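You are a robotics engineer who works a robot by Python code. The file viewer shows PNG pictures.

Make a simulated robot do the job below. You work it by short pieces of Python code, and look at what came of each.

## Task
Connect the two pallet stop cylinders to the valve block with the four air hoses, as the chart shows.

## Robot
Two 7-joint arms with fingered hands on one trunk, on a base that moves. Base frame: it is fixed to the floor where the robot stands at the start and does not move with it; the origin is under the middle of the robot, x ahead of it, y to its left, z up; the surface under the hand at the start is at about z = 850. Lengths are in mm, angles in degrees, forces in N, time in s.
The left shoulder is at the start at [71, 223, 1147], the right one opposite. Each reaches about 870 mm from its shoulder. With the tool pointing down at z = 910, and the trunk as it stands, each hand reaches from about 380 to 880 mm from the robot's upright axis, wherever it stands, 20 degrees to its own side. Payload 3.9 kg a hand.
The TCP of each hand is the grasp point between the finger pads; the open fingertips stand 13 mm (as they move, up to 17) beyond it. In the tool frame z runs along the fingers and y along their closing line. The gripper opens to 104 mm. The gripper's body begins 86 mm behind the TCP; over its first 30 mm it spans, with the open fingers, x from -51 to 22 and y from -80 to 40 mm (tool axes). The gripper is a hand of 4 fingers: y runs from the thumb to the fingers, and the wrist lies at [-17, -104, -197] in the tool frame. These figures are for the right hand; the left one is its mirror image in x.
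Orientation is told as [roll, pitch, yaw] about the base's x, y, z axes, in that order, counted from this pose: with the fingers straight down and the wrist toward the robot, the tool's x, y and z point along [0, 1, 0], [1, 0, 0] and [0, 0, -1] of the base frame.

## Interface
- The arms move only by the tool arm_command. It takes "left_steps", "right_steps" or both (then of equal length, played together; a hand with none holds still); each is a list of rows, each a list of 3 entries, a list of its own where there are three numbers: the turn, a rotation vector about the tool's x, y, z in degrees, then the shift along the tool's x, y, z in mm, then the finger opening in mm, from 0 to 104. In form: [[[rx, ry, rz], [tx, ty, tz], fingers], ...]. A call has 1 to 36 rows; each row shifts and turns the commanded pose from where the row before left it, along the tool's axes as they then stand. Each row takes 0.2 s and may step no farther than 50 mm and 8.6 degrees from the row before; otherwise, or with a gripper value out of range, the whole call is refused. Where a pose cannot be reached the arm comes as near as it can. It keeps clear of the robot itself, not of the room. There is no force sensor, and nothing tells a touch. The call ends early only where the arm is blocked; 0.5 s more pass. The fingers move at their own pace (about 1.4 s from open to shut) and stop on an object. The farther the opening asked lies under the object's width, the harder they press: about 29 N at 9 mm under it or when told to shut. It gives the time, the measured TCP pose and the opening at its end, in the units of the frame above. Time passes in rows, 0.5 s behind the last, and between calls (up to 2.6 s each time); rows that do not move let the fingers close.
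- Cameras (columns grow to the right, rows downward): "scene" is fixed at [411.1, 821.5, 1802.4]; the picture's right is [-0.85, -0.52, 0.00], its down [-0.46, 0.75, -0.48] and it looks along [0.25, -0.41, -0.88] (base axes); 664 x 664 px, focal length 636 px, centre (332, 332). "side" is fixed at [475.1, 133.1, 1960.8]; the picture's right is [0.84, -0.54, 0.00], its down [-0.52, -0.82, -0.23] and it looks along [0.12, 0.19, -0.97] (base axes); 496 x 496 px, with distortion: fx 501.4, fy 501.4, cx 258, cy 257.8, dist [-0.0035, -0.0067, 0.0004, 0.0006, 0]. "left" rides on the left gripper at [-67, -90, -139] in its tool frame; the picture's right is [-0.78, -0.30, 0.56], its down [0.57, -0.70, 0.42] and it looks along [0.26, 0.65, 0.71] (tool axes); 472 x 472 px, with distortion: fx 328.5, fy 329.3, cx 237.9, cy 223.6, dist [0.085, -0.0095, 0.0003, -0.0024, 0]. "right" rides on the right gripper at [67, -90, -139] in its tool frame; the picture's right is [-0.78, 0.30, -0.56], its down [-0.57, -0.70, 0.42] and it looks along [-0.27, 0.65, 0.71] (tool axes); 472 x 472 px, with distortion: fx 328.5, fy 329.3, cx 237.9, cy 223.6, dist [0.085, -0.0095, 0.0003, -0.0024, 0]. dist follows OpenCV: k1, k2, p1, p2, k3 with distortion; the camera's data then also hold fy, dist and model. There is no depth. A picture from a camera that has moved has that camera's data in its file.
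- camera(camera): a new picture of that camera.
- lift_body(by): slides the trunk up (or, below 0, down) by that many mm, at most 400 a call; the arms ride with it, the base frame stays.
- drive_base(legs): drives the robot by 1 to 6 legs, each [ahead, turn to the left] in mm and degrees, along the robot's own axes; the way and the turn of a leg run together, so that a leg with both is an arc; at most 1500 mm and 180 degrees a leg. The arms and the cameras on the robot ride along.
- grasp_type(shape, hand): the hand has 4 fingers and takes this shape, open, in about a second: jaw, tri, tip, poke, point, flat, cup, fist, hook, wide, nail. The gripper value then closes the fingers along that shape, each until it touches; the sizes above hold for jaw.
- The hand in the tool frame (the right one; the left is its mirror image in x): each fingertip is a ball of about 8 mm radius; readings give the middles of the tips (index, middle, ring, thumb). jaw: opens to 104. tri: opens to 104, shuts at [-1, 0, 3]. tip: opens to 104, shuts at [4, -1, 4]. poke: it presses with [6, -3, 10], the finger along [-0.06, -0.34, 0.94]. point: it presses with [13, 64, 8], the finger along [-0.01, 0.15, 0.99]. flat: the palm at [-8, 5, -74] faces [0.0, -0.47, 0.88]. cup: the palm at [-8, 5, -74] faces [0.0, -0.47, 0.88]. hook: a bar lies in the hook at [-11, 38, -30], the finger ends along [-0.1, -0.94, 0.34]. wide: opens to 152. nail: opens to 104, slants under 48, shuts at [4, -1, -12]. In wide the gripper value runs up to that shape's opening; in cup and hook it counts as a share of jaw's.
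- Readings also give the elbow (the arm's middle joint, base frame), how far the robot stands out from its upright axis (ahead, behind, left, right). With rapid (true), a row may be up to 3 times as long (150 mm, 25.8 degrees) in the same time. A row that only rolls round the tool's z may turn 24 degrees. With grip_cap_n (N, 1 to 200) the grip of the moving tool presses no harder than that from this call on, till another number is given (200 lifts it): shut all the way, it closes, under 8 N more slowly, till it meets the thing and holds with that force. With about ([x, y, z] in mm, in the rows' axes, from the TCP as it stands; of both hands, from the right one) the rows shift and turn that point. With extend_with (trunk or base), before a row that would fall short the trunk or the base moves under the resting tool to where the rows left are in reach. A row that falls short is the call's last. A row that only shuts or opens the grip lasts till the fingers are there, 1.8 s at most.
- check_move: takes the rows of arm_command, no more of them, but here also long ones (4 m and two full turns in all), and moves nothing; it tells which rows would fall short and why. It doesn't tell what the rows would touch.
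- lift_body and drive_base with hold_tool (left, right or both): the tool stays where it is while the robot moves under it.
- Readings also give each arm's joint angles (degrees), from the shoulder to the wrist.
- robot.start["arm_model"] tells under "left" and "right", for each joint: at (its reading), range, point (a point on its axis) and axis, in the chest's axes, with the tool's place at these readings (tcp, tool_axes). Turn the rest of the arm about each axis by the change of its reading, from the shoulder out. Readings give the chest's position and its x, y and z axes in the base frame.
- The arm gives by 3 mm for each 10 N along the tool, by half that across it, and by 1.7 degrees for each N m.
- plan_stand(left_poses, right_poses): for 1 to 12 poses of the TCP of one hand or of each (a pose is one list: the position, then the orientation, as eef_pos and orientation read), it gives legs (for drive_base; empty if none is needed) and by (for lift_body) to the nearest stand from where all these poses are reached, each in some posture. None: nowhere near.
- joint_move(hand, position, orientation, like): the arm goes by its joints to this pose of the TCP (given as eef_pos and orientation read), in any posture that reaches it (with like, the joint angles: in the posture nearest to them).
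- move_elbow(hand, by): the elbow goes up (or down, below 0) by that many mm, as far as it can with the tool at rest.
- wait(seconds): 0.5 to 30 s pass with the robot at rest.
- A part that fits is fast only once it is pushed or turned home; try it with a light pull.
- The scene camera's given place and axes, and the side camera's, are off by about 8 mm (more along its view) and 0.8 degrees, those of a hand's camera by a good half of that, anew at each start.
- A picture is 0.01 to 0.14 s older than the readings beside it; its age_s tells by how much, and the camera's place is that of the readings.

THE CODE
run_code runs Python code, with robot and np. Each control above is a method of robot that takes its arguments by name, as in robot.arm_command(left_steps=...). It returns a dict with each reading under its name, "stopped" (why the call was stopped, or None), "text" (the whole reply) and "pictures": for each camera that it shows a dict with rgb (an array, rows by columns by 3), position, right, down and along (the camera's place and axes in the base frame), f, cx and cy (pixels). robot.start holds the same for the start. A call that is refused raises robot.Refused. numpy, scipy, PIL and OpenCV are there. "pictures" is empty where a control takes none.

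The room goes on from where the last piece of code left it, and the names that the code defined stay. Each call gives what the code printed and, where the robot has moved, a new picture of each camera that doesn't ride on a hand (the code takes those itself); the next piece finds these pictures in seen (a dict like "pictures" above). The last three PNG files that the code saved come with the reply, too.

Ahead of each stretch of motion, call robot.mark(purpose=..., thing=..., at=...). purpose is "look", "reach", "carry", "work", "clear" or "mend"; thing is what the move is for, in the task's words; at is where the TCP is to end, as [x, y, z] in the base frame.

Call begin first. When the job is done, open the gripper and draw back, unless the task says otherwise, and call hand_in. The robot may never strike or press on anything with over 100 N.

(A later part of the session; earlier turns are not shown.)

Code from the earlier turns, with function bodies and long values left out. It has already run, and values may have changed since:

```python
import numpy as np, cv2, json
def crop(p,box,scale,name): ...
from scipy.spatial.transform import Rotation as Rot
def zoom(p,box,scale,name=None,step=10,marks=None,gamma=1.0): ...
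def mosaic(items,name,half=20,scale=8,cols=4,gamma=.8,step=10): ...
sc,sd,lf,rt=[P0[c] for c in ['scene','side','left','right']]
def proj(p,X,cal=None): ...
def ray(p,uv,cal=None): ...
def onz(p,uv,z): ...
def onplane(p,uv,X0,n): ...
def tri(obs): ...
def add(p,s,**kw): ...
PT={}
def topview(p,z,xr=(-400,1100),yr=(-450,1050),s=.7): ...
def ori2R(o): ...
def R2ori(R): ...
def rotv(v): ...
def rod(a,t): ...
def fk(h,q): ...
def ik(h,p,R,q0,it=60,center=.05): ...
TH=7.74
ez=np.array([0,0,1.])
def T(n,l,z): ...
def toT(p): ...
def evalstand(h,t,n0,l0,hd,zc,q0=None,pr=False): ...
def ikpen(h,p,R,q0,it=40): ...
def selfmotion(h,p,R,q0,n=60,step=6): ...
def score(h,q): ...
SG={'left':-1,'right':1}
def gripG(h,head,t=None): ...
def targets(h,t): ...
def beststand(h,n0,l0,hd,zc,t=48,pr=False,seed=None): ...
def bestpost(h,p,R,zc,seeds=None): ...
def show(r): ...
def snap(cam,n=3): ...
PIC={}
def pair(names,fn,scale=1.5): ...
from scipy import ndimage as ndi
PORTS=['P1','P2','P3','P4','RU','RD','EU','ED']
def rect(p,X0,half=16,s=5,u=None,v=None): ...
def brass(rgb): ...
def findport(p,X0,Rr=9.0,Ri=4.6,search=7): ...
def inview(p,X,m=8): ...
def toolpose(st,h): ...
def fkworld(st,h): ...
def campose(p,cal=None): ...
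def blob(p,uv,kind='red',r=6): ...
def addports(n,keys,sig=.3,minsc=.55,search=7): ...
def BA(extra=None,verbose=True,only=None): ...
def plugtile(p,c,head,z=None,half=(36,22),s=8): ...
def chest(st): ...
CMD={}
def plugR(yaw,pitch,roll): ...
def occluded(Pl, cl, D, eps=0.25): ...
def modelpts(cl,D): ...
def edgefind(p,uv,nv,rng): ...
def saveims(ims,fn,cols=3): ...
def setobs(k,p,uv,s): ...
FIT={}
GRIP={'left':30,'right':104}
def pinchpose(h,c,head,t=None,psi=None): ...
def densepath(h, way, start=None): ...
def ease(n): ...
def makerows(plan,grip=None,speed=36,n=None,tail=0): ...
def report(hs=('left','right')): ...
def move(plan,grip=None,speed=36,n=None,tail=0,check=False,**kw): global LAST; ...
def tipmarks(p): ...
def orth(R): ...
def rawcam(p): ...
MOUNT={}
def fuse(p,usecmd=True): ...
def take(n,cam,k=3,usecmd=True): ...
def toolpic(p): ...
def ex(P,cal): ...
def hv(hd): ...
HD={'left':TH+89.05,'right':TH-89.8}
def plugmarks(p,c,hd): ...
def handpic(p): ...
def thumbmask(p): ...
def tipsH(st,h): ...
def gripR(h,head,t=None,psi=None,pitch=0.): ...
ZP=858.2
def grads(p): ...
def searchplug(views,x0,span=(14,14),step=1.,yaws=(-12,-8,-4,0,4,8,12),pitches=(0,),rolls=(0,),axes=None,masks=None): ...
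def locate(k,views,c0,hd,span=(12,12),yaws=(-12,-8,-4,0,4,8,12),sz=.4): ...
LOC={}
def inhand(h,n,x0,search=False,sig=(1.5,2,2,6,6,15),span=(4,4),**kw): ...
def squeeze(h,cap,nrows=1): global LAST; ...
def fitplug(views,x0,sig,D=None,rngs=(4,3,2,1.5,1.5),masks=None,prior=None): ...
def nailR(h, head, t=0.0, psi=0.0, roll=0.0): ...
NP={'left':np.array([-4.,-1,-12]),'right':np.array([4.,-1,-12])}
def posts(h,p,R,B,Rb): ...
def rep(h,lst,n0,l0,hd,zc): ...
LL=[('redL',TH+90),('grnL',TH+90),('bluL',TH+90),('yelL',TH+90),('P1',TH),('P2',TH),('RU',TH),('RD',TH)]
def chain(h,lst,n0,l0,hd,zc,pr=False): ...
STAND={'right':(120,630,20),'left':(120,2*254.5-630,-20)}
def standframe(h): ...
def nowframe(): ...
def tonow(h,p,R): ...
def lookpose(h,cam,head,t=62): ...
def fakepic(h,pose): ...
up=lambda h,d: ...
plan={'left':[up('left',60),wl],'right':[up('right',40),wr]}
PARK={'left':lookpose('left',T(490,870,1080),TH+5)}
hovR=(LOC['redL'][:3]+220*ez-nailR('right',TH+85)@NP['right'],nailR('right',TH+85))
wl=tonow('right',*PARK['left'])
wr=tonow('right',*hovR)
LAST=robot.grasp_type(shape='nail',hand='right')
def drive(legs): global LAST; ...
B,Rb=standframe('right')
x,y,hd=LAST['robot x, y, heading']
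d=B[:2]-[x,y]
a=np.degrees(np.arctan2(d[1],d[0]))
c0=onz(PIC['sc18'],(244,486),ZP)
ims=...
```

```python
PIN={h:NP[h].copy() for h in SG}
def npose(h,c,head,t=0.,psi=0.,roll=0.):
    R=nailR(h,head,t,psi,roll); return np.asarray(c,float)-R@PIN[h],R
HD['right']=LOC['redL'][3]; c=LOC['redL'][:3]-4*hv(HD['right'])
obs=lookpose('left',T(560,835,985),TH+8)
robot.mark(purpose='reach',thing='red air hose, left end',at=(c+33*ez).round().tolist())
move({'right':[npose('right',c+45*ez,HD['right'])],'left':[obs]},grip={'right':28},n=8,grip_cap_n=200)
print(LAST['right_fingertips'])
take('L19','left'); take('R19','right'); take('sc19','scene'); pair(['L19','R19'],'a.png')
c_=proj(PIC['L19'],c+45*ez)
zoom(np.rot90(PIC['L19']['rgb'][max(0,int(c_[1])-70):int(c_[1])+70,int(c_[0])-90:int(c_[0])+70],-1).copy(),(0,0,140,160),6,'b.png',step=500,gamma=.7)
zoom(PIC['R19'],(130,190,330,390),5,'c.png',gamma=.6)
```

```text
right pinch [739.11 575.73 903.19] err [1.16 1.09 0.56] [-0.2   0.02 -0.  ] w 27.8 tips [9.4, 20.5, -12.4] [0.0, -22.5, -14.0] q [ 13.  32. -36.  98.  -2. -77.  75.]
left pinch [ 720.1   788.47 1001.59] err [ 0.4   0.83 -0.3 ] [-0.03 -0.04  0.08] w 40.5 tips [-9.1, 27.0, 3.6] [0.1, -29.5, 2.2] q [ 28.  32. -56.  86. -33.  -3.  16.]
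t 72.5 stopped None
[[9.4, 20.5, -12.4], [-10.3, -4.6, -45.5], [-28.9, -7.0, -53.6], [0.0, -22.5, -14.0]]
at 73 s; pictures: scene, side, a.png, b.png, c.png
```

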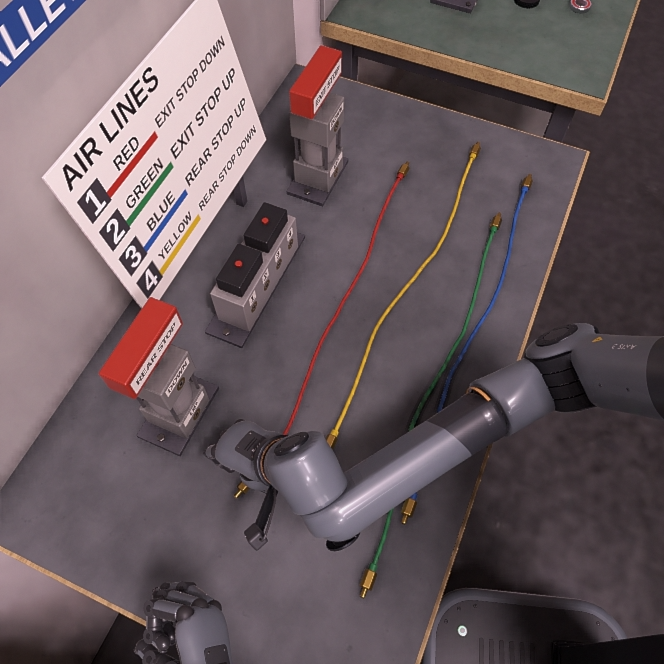

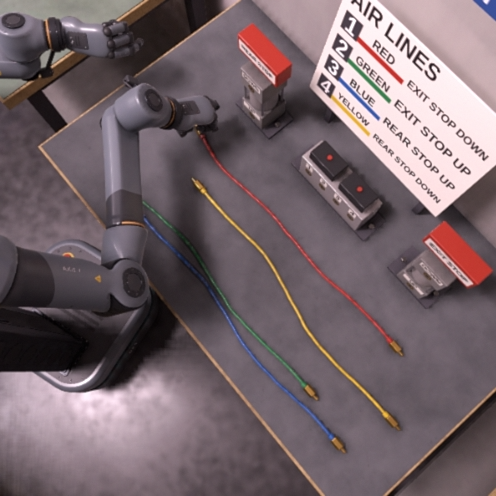

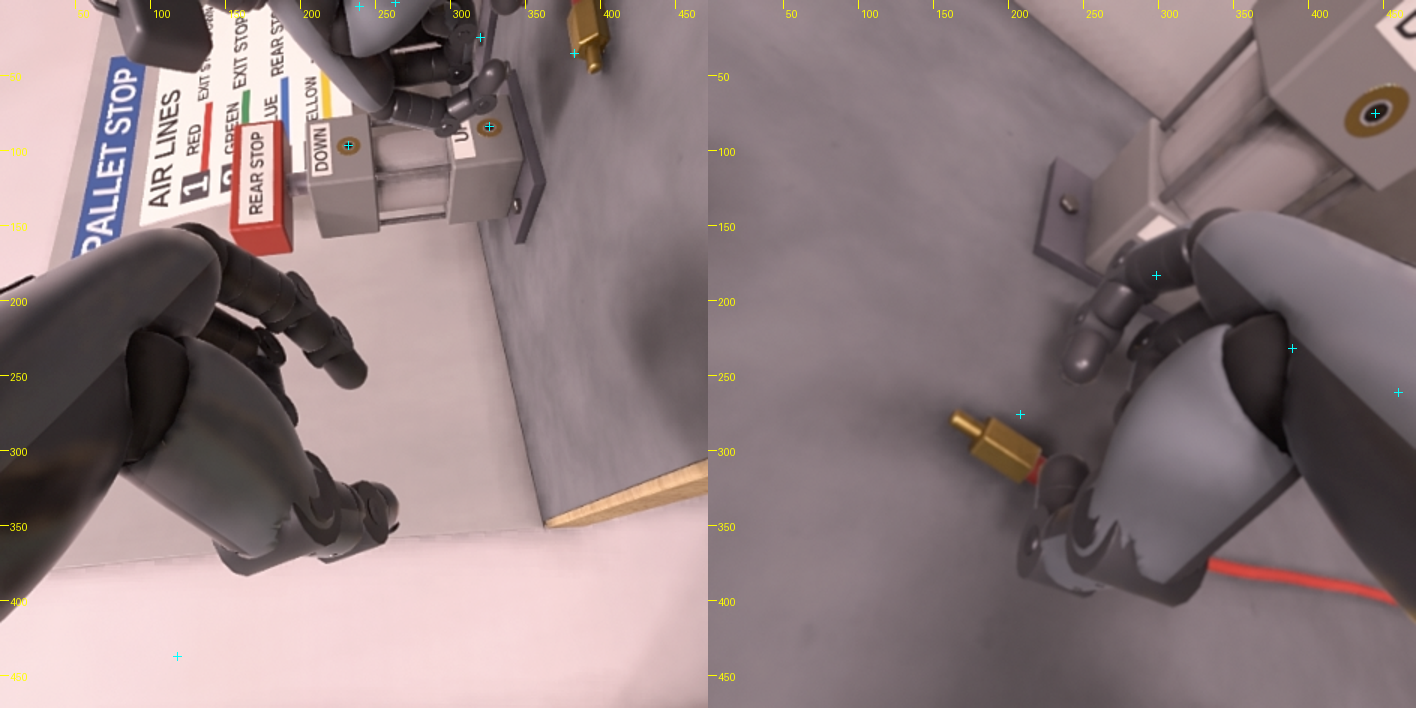

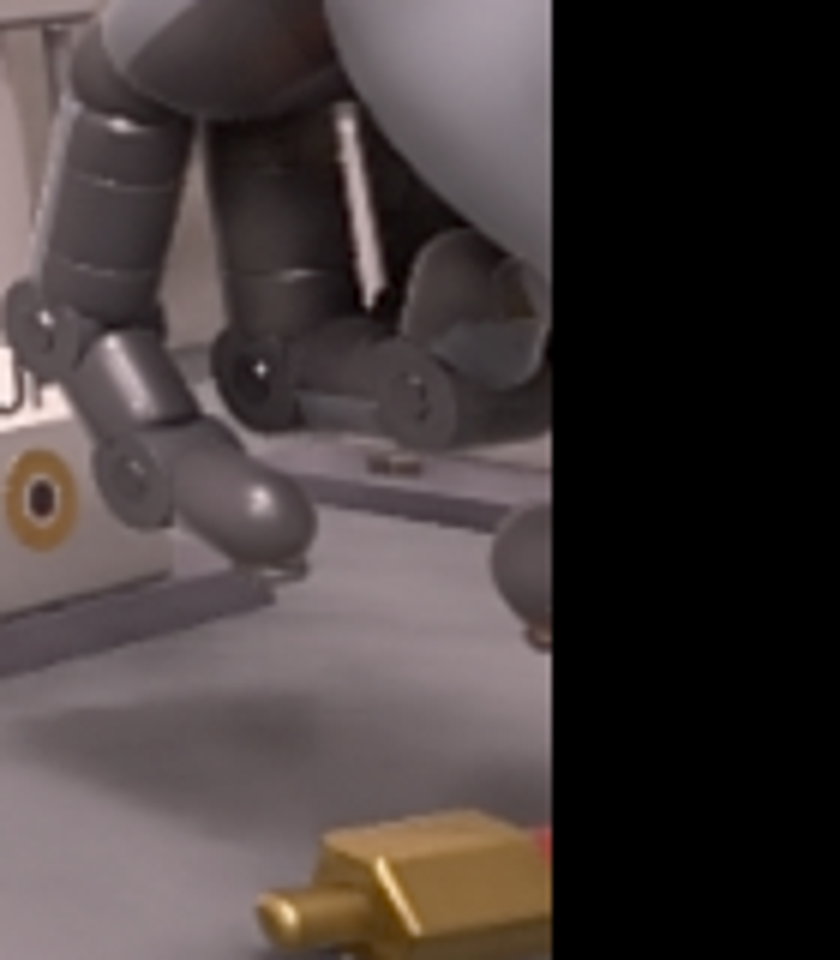

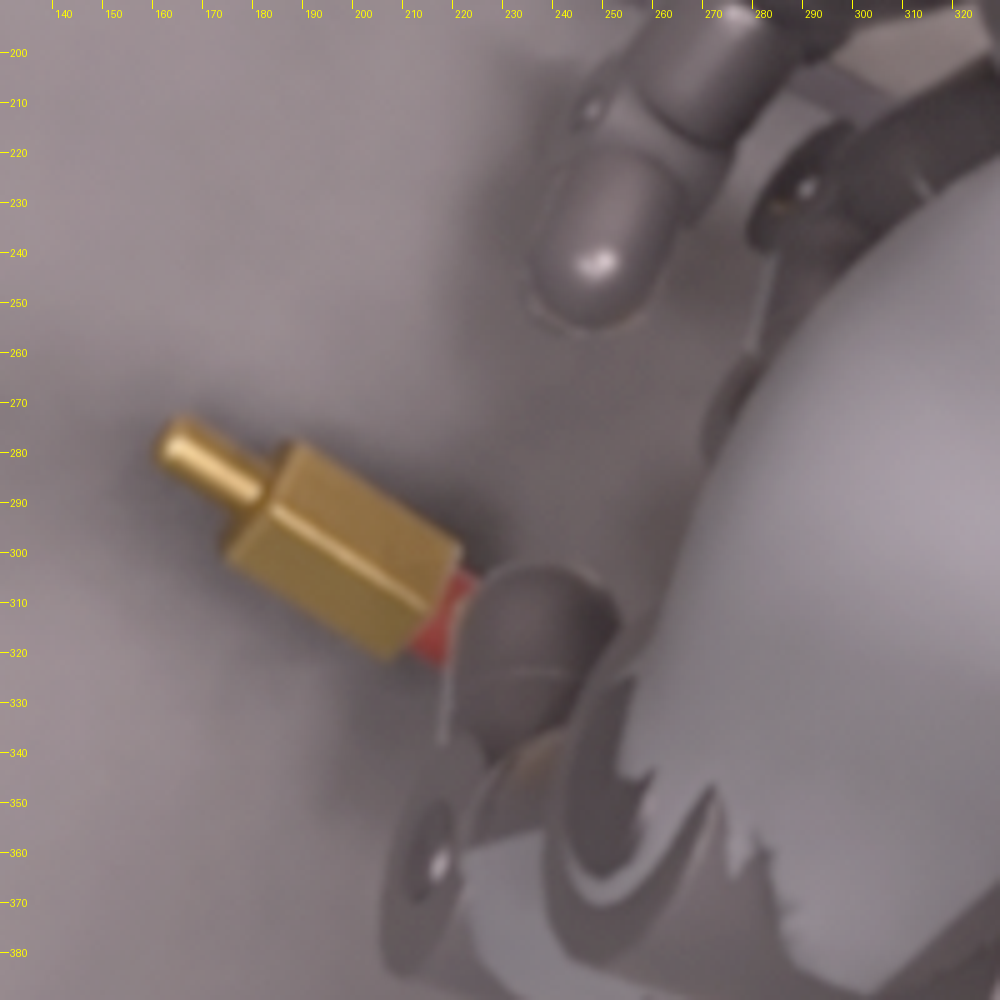

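```python
def bias(p):
    h=p['cam']; c,Rc=rawcam(p); x,R=toolpose(p['state'],h); m,Rm=MOUNT[h]; Rt=orth(R+Rc@Rm.T)
    return (x+c-Rt@m)/2-p['cmd'][h][0], np.degrees(Rot.from_matrix(Rt@p['cmd'][h][1].T).as_rotvec())
print('bias',toT(bias(PIC['R19'])[0]),bias(PIC['R19'])[1],toT(bias(PIC['L19'])[0]))
keep=LOC['redL'].copy(); locate('redL',[PIC['R19']],keep[:3],keep[3],span=(2,2),yaws=(0,),sz=.2); d=keep[:3]-LOC['redL'][:3]; print('hand is off by',toT(d))
c=LOC['redL'][:3]-4*hv(HD['right']); c[2]=858.5; LOC['redL']=keep
GR={h:nailR(h,0) for h in SG}
obs=lookpose('left',T(570,835,975),TH-8)
move({'right':[npose('right',c,HD['right'])],'left':[obs]},n=6)
def thumbmask(p):
    f=p['rgb'].astype(float); sat=ndi.gaussian_filter((f.max(-1)-f.min(-1))/(f.max(-1)+10),.7)
    return ndi.binary_dilation(ndi.binary_opening(sat>.3,iterations=1),iterations=3)
x,im1=inhand('right','R20',[4,0,-1.5,0,0,0],sig=(2,2,.7,1,1,4))
take('L20','left')
squeeze('right',5,2)
x,im2=inhand('right','R21',x,True,sig=(2,2,1,6,2,6),yaws=(-12,-6,0,6,12),pitches=(0,),rolls=(0,),span=(2.1,1.4))
take('L21','left')
def sideview(n,c,half=55,scale=5):
    p=PIC[n]; u=proj(p,c); im=zoom(p,(u[0]-half,u[1]-half,u[0]+half,u[1]+half),scale,None,1000,None,.65)
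    return np.rot90(np.array(im),-1 if p['cam']=='left' else 1)
saveims([im1,im2],'a.png'); saveims([sideview('L20',c),sideview('L21',c)],'b.png')
saveims([np.array(zoom(PIC[n],(170,215,300,345),5,None,gamma=.6)) for n in ('R20','R21')],'c.png')
```

```text
bias [-0.14  1.1   0.81] [-0.2   0.02  0.05] [ 0.17  0.23 -0.35]
redL [740.06 577.77 858.25] [76.87 -0.32  0.73] [0.12 0.12 0.19 0.32 0.29 0.6 ]
hand is off by [-1.16  0.71 -0.62]
right pinch [739.87 574.7  858.09] err [ 0.76  0.79 -0.4 ] [-0.1   0.01 -0.  ] w 27.9 tips [9.4, 20.5, -12.4] [0.0, -22.5, -14.0] q [ 13.  31. -39.  90.  -4. -70.  78.]
left pinch [710.95 747.07 992.25] err [0.5  1.62 0.4 ] [ 0.28 -0.19  0.04] w 40.5 tips [-9.1, 27.0, 3.6] [0.1, -29.5, 2.2] q [ 33.  32. -60.  81. -31.  14.  14.]
t 74.1 stopped None
R20 plug [ 3.16  0.3  -0.8  -0.28 -0.99  3.41] sd [0.18 0.27 0.41 0.39 0.55 0.63] tip [28.15  0.18 -1.23]
   fingertips [[5.4, -21.5, 0.4], [-4.0, 21.5, 2.0]] w 27.9
right pinch [739.97 574.68 858.19] err [ 0.86  0.78 -0.3 ] [-0.1   0.01 -0.  ] w 13.9 tips [8.5, 12.1, -12.0] [0.1, -17.4, -13.5] q [ 13.  31. -39.  90.  -4. -70.  78.]
t 75.8 stopped None
R21 plug [ 3.87  0.21 -1.01  7.01 -2.75  3.98] sd [0.22 0.33 0.49 0.45 0.64 0.67] tip [28.66  3.25 -2.21]
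   fingertips [[4.5, -13.1, 0.0], [-3.9, 16.4, 1.5]] w 13.9
at 76 s; pictures: scene, side, a.png, b.png, c.png
```

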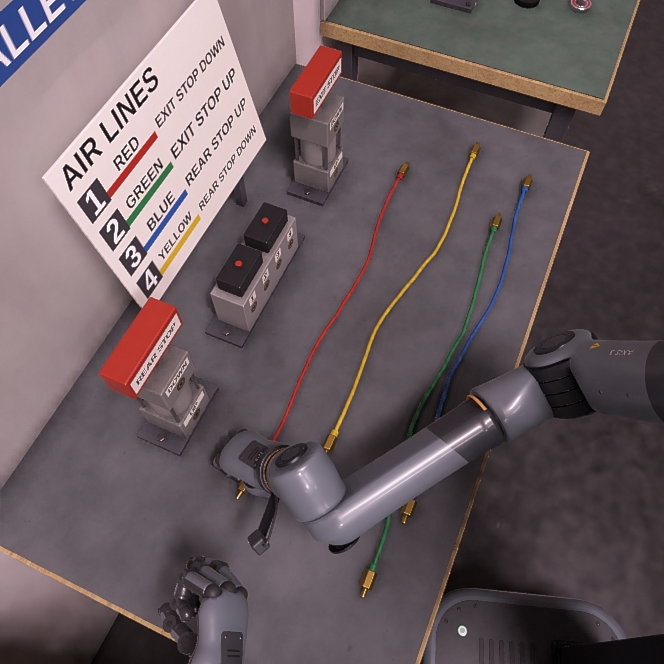

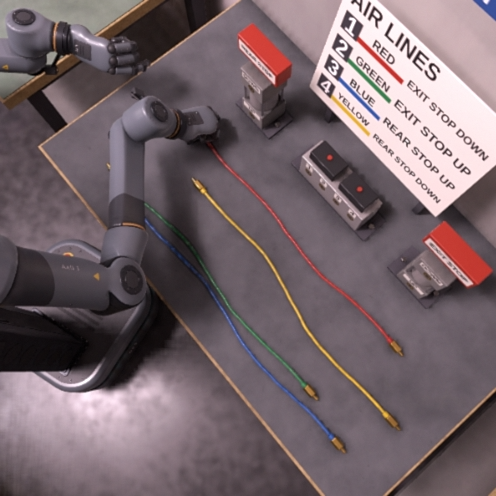

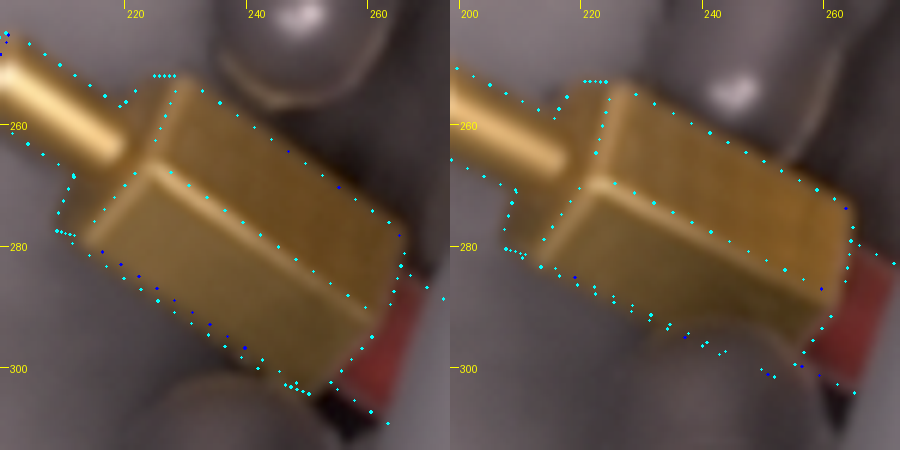

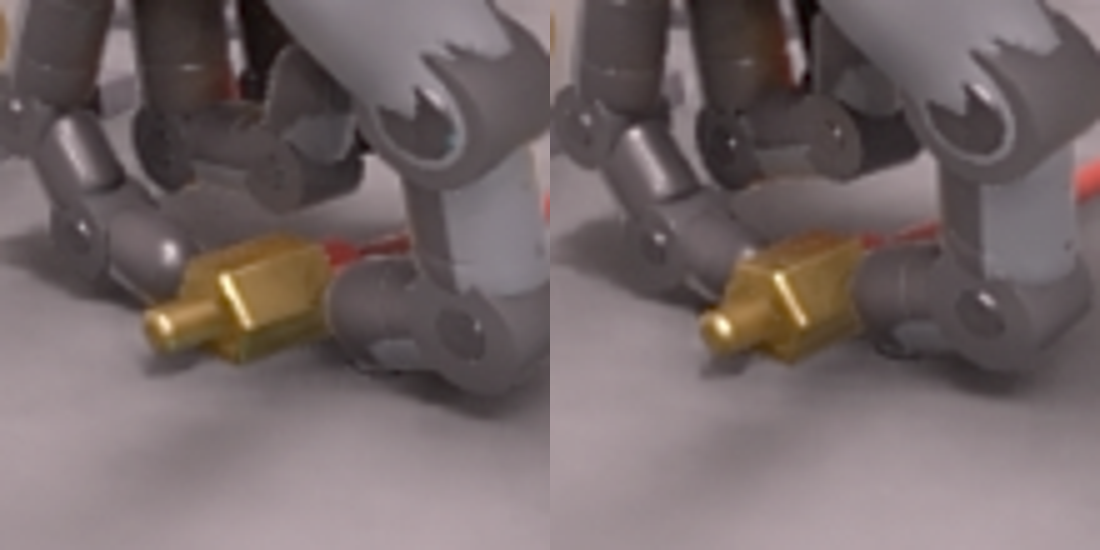

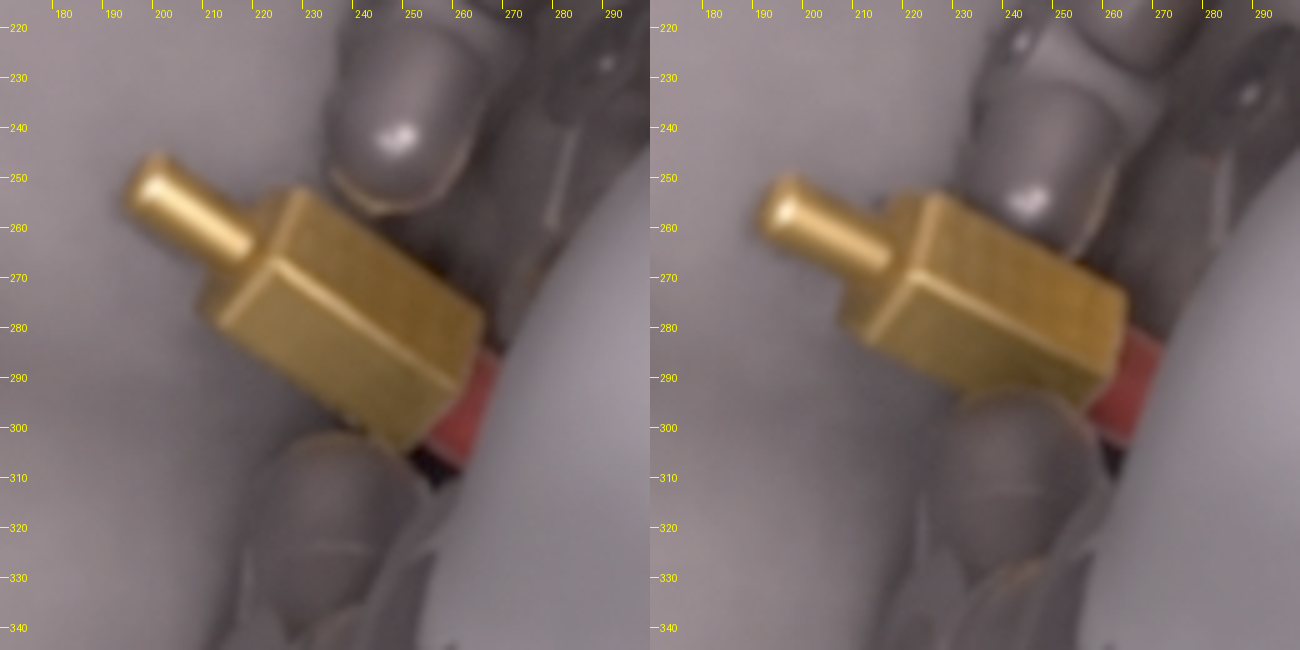

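```python
robot.mark(purpose='carry',thing='red air hose, left end',at=(c+20*ez).round().tolist())
move({'right':[npose('right',c+32*ez,HD['right'])]},n=6)
OTHER={'left':'right','right':'left'}
def inframe(p,own):
    # picture p (any camera) with its camera expressed in the holding hand's frame, from the pose fused in picture 'own'
    h=own['cam']; x,R=own['tool']; M=GR[h]@R.T; o=x+R@PIN[h]; q={k:v for k,v in p.items() if k!='name'}; campose(p)
    q['position']=M@(np.array(p['position'])-o); q['Rn']=M@p['Rn']; return q
def hand2(h,tag,x0,search=True,sig=(2,2,2,6,6,10),others=None,**kw):
    own=take(h[0].upper()+tag,h); vs=[handpic(own)]; ms=[thumbmask(own)]
    for cam in (others if others is not None else [OTHER[h]]):
        p=take({'left':'L','right':'R','scene':'sc','side':'sd'}[cam]+tag,cam); vs.append(inframe(p,own)); ms.append(thumbmask(p))
    x0=np.array(x0,float)
    if search: x0=searchplug(vs,x0,(2.8,3.5),.7,axes=(np.array([0,1.,0]),ez),masks=ms,**(kw or dict(yaws=(-4,0,4),pitches=(-8,-4,0,4,8),rolls=(-8,0,8))))
    x,sg,D,ims=fitplug(vs,x0,np.array(sig),rngs=(2.5,2,1.5,1.5),masks=ms); FIT[tag]=x
    print(tag,'plug',x,'sd',sg,'tip',x[:3]+plugR(*x[3:])@[25,0,0]); print('   fingertips',tipsH(own['state'],h).round(1).tolist(),'w',own['state'][h+'_gripper_width'])
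    return x,ims
x,ims=hand2('right','22',FIT['R21'])
saveims(ims,'a.png'); saveims([sideview('L21',c),sideview('L22',c+32*ez)],'b.png')
saveims([np.array(zoom(PIC[n],(170,215,300,345),5,None,gamma=.6)) for n in ('R21','R22')],'c.png')
```

```text
right pinch [738.48 574.08 890.79] err [-0.63  0.17  0.3 ] [-0.1   0.01 -0.  ] w 13.5 tips [8.5, 12.1, -12.0] [0.1, -17.4, -13.5] q [ 13.  32. -37.  96.  -2. -75.  76.]
t 77.4 stopped None
22 plug [ 3.47  0.14 -1.68  9.92  2.91  2.92] sd [0.1  0.11 0.11 0.35 0.39 0.59] tip [28.07  4.44 -0.41]
   fingertips [[4.5, -13.1, 0.0], [-3.9, 16.4, 1.5]] w 13.5
at 77 s; pictures: scene, side, a.png, b.png, c.png
```

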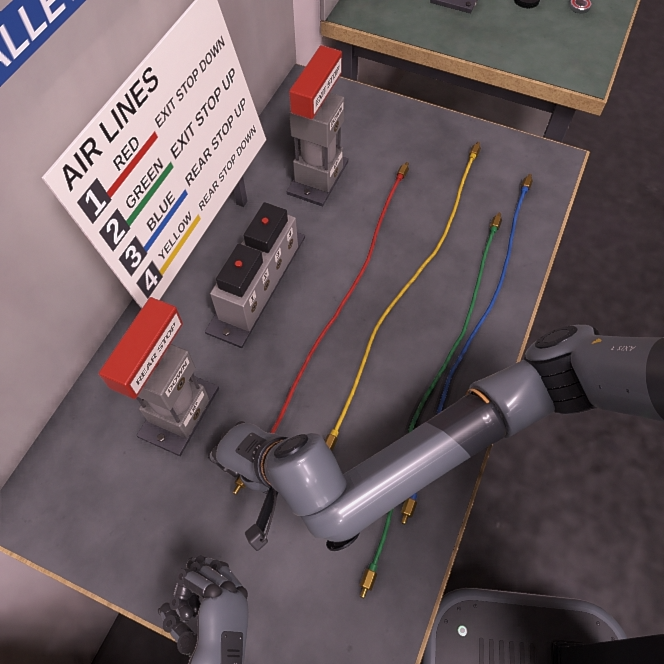

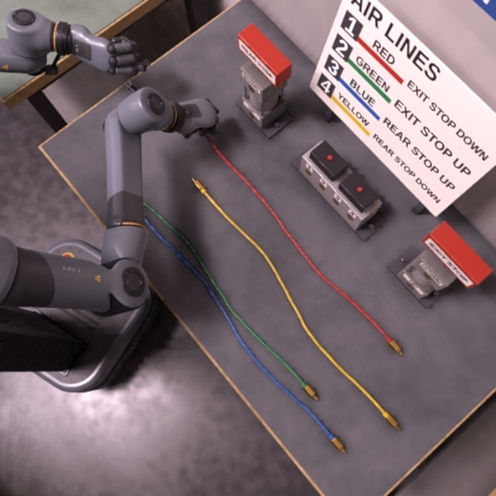

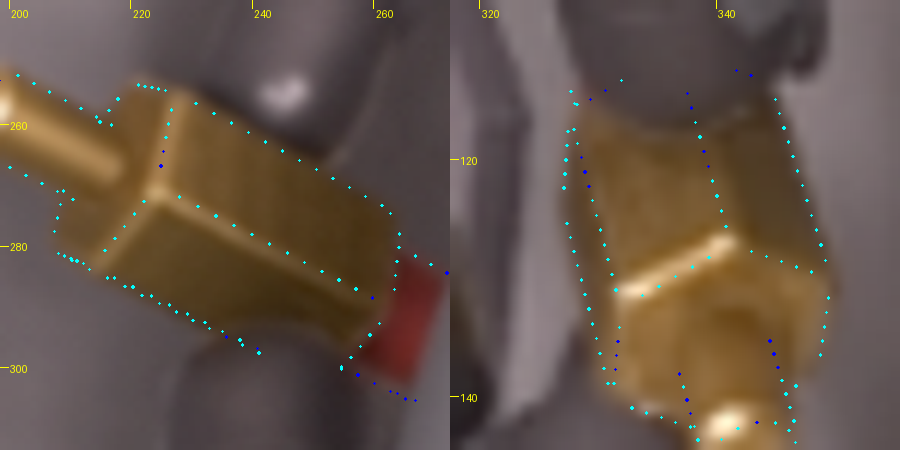

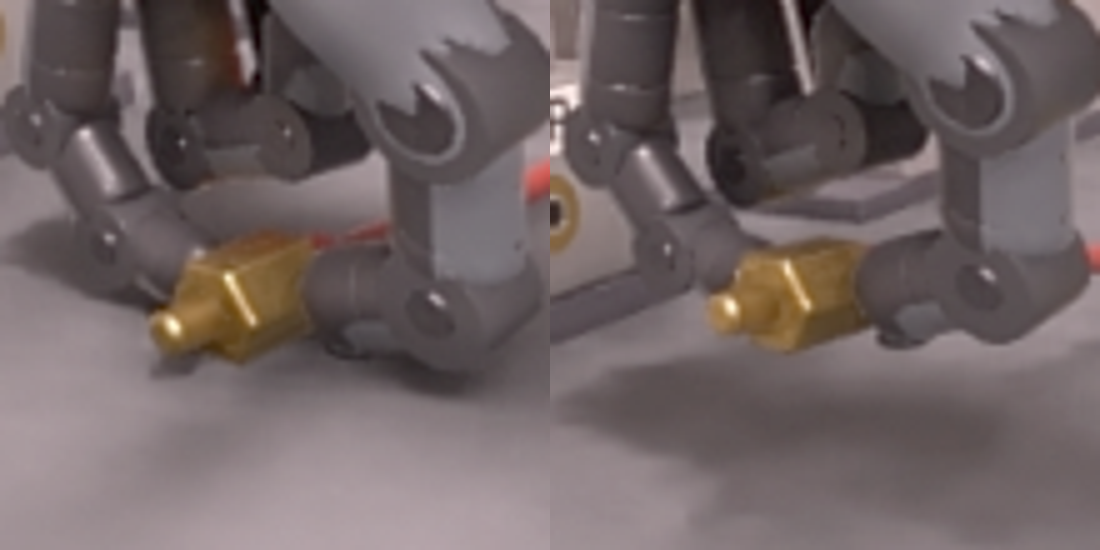

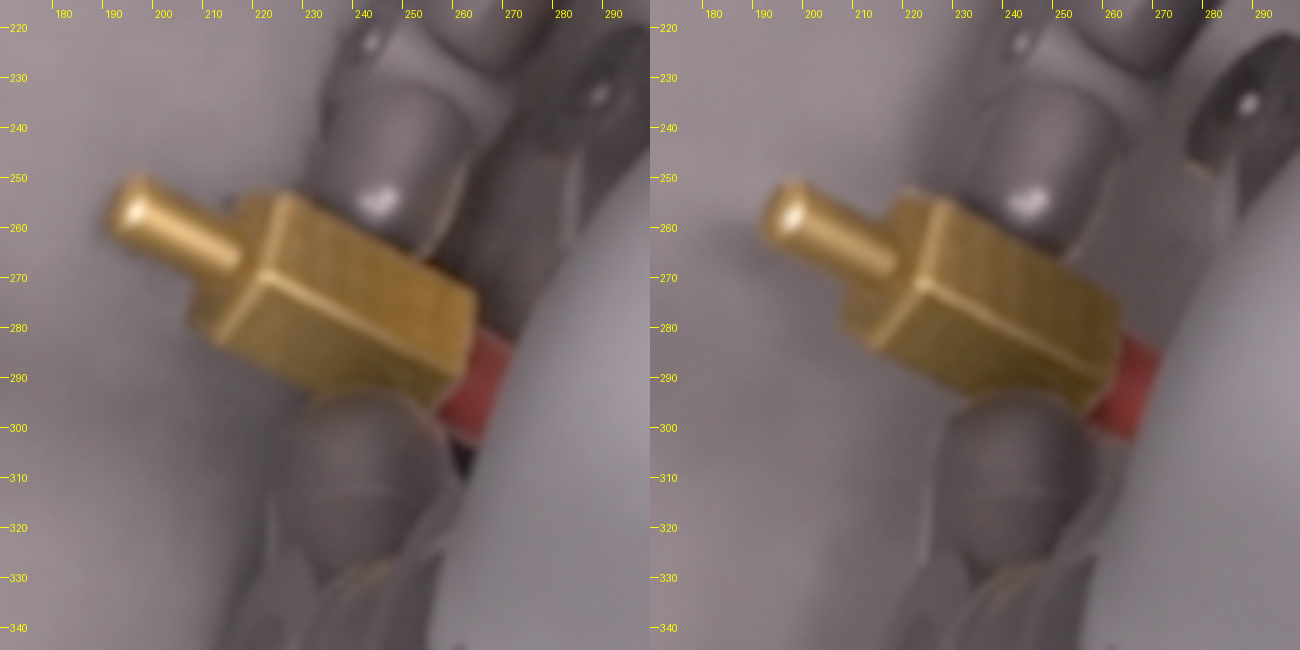

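```python
squeeze('right',14,3)
x,ims=hand2('right','23',FIT['22'])
saveims(ims,'a.png'); saveims([sideview('L22',c+32*ez),sideview('L23',c+32*ez)],'b.png')
saveims([np.array(zoom(PIC[n],(170,215,300,345),5,None,gamma=.6)) for n in ('R22','R23')],'c.png')
```

```text
right pinch [738.4  574.29 890.59] err [-0.71  0.39  0.1 ] [-0.1   0.01 -0.  ] w 11.1 tips [8.2, 10.8, -13.5] [-0.7, -15.2, -13.4] q [ 13.  32. -37.  96.  -2. -75.  76.]
t 78.3 stopped None
23 plug [  2.53   1.01  -1.87  17.15   8.04 -17.44] sd [0.1  0.11 0.11 0.32 0.37 0.69] tip [26.19  8.31  1.62]
   fingertips [[4.2, -11.8, 1.5], [-4.7, 14.2, 1.4]] w 11.1
at 78 s; pictures: scene, side, a.png, b.png, c.png
```

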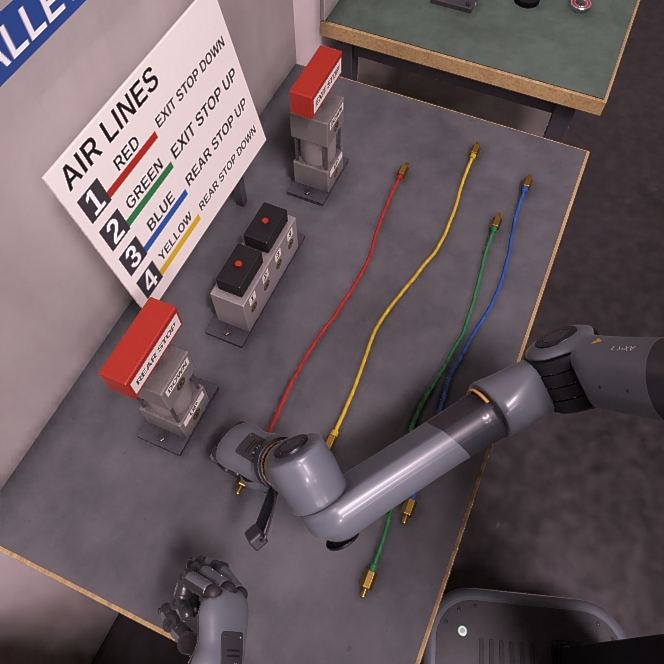

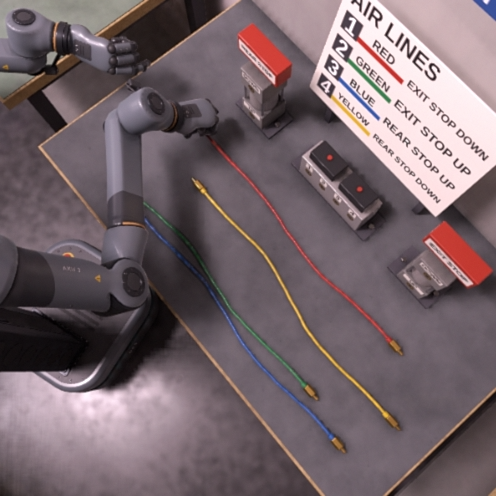

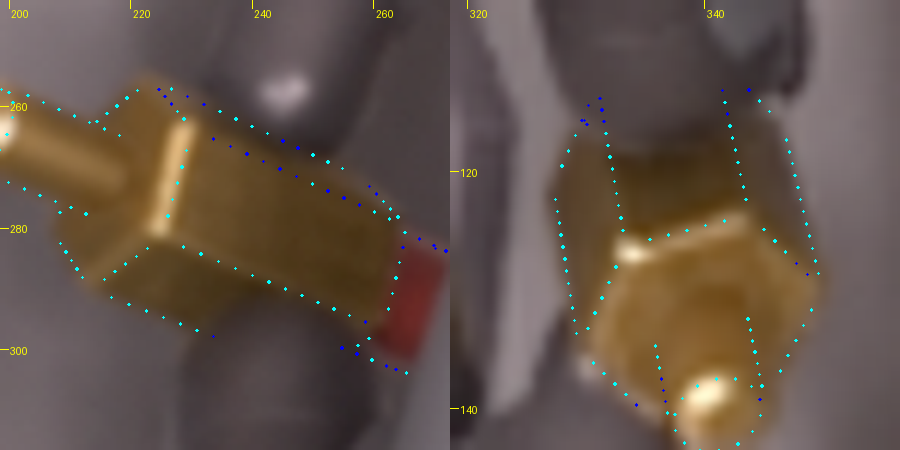

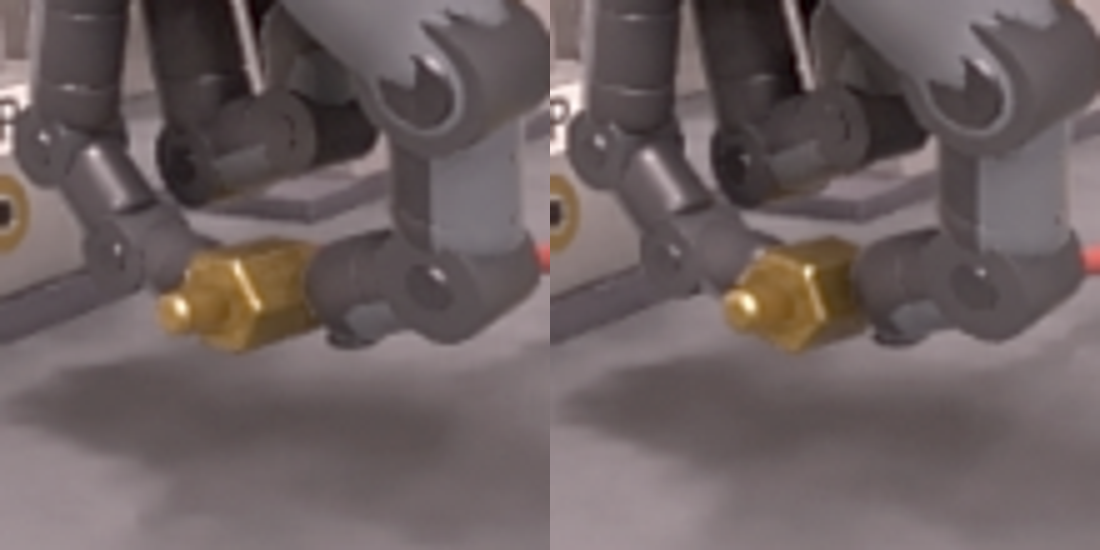

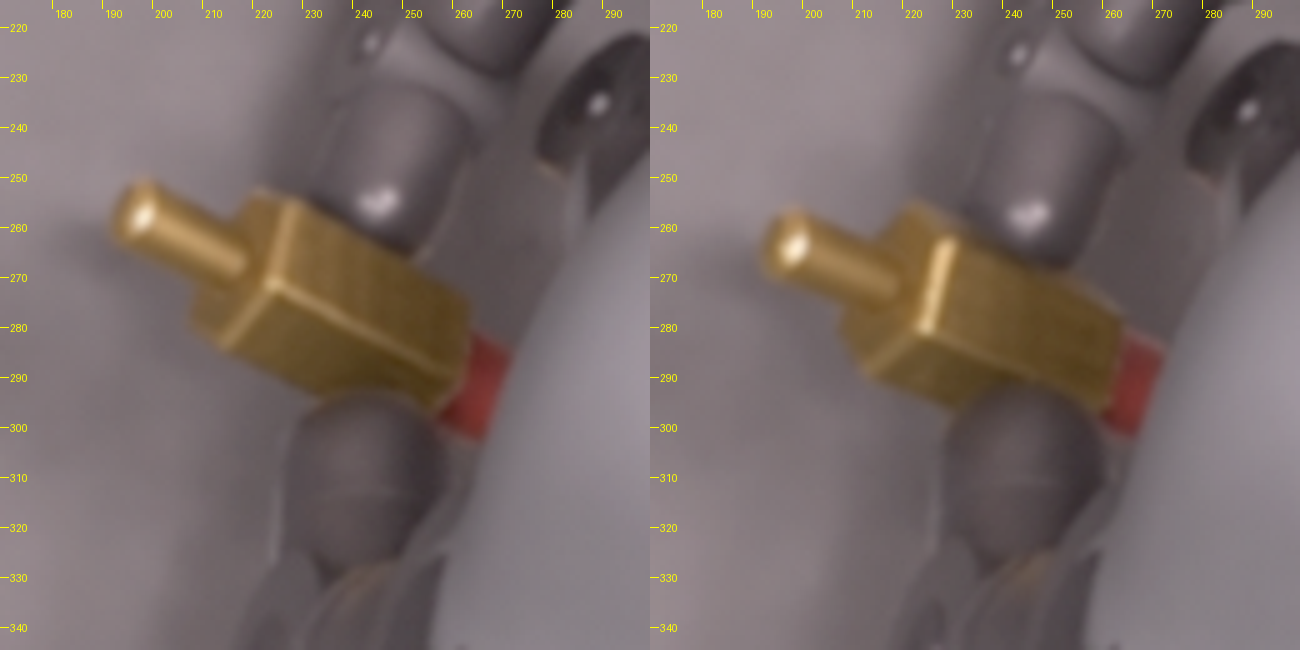

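```python
LAST=robot.wait(seconds=1.0); report(['right'])
x,ims=hand2('right','24',FIT['23'],yaws=(-3,0,3),pitches=(-6,-3,0,3,6),rolls=(-12,-6,0,6))
saveims(ims,'a.png'); saveims([sideview('L23',c+32*ez,40,7),sideview('L24',c+32*ez,40,7)],'b.png')
saveims([np.array(zoom(PIC[n],(170,215,300,345),5,None,gamma=.6)) for n in ('R23','R24')],'c.png')
```

```text
right pinch [738.4  574.29 890.59] err [-0.71  0.39  0.1 ] [-0.1   0.01 -0.  ] w 11.0 tips [8.2, 10.8, -13.5] [-1.5, -15.0, -13.3] q [ 13.  32. -37.  96.  -2. -75.  76.]
t 79.3 stopped None
24 plug [  2.67   0.72  -1.91  18.95   9.02 -17.06] sd [0.11 0.1  0.11 0.31 0.37 0.7 ] tip [26.02  8.73  2.01]
   fingertips [[4.2, -11.8, 1.5], [-5.5, 14.0, 1.3]] w 11.0
at 79 s; pictures: scene, side, a.png, b.png, c.png
```

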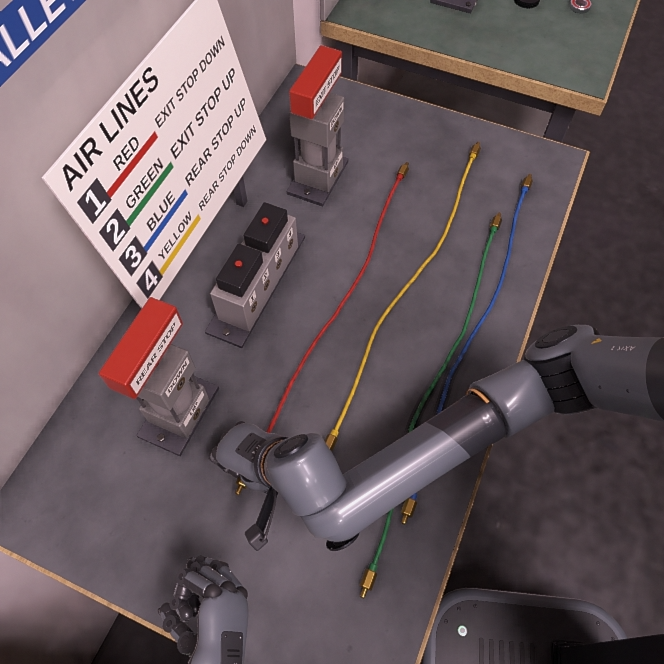

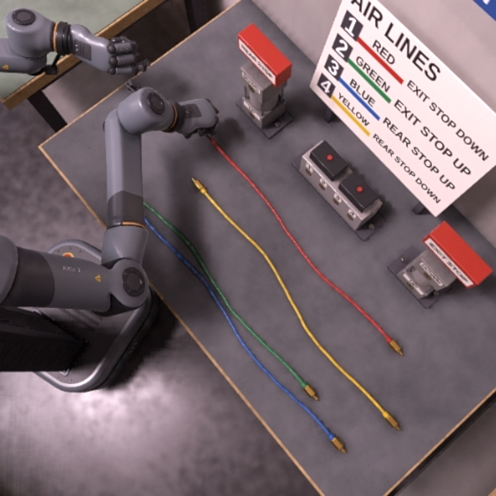

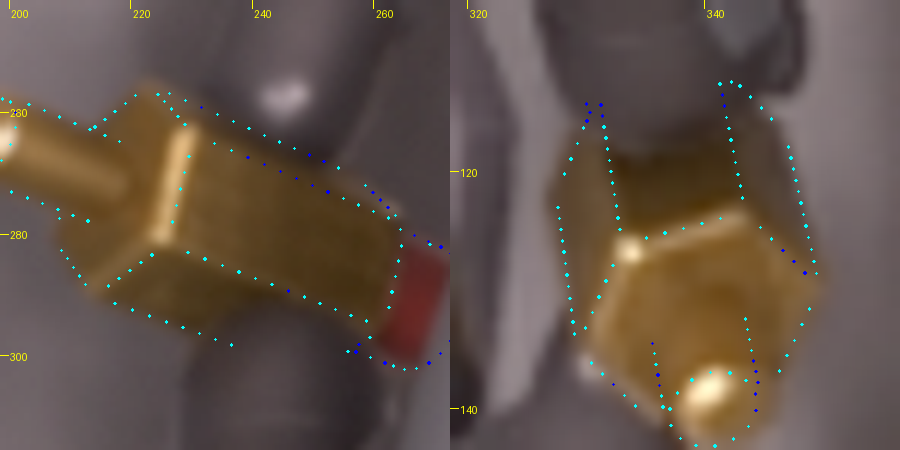

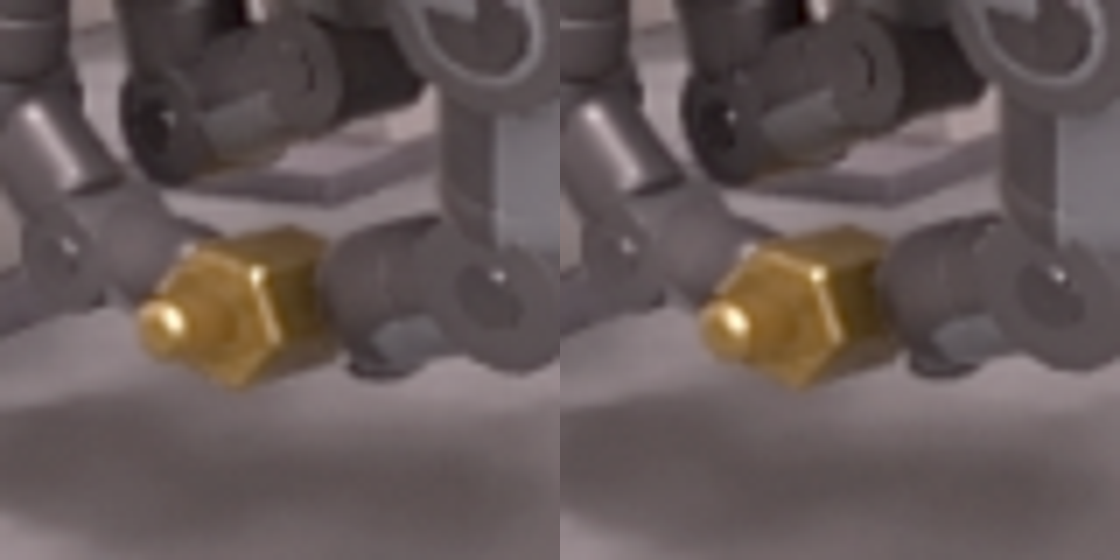

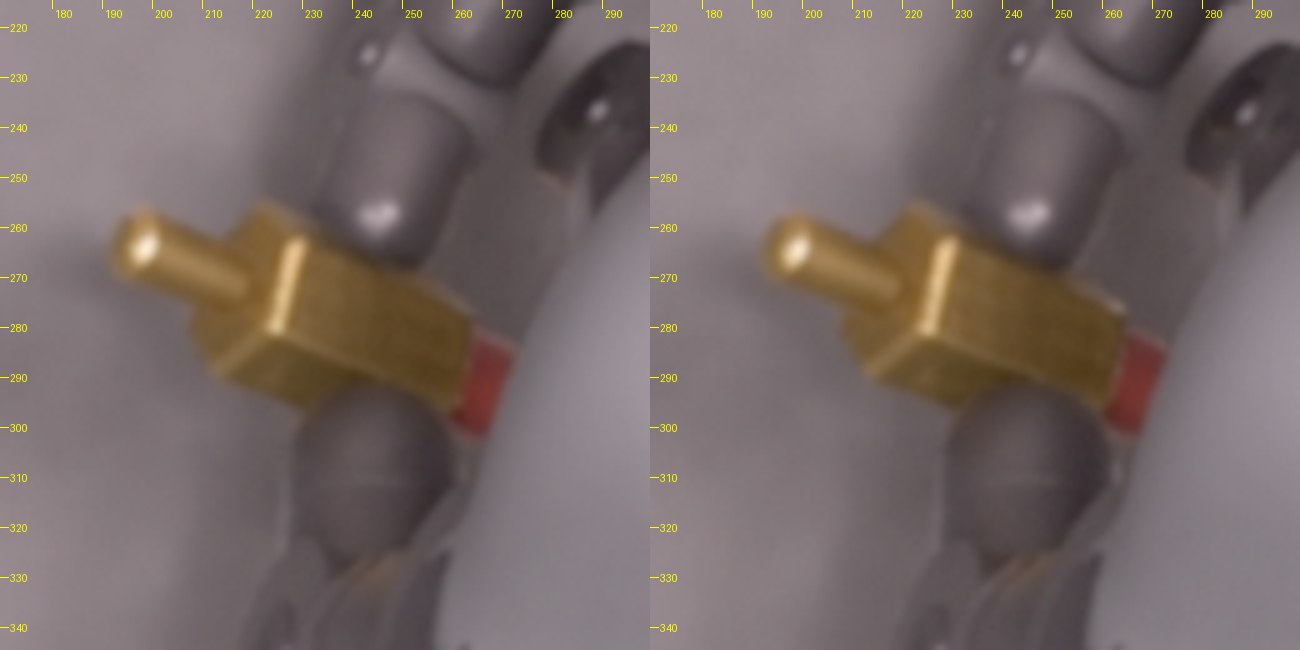

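```python
zoom(PIC['L24'],(150,20,390,220),5,'a.png',gamma=.65,step=20)
zoom(PIC['R24'],(170,120,472,420),4,'b.png',gamma=.6,step=20)
print('solenoid corner',toT(tri([(sc,(239.0,286.9)),(sd,(311.2,151.8))])),toT(tri([(sc,(266.0,242.1)),(sd,(340,183.5))])))
```

```text
solenoid corner [863.08 335.15 969.62] [862.41 243.27 969.96]
at 79 s; pictures: a.png, b.png
```

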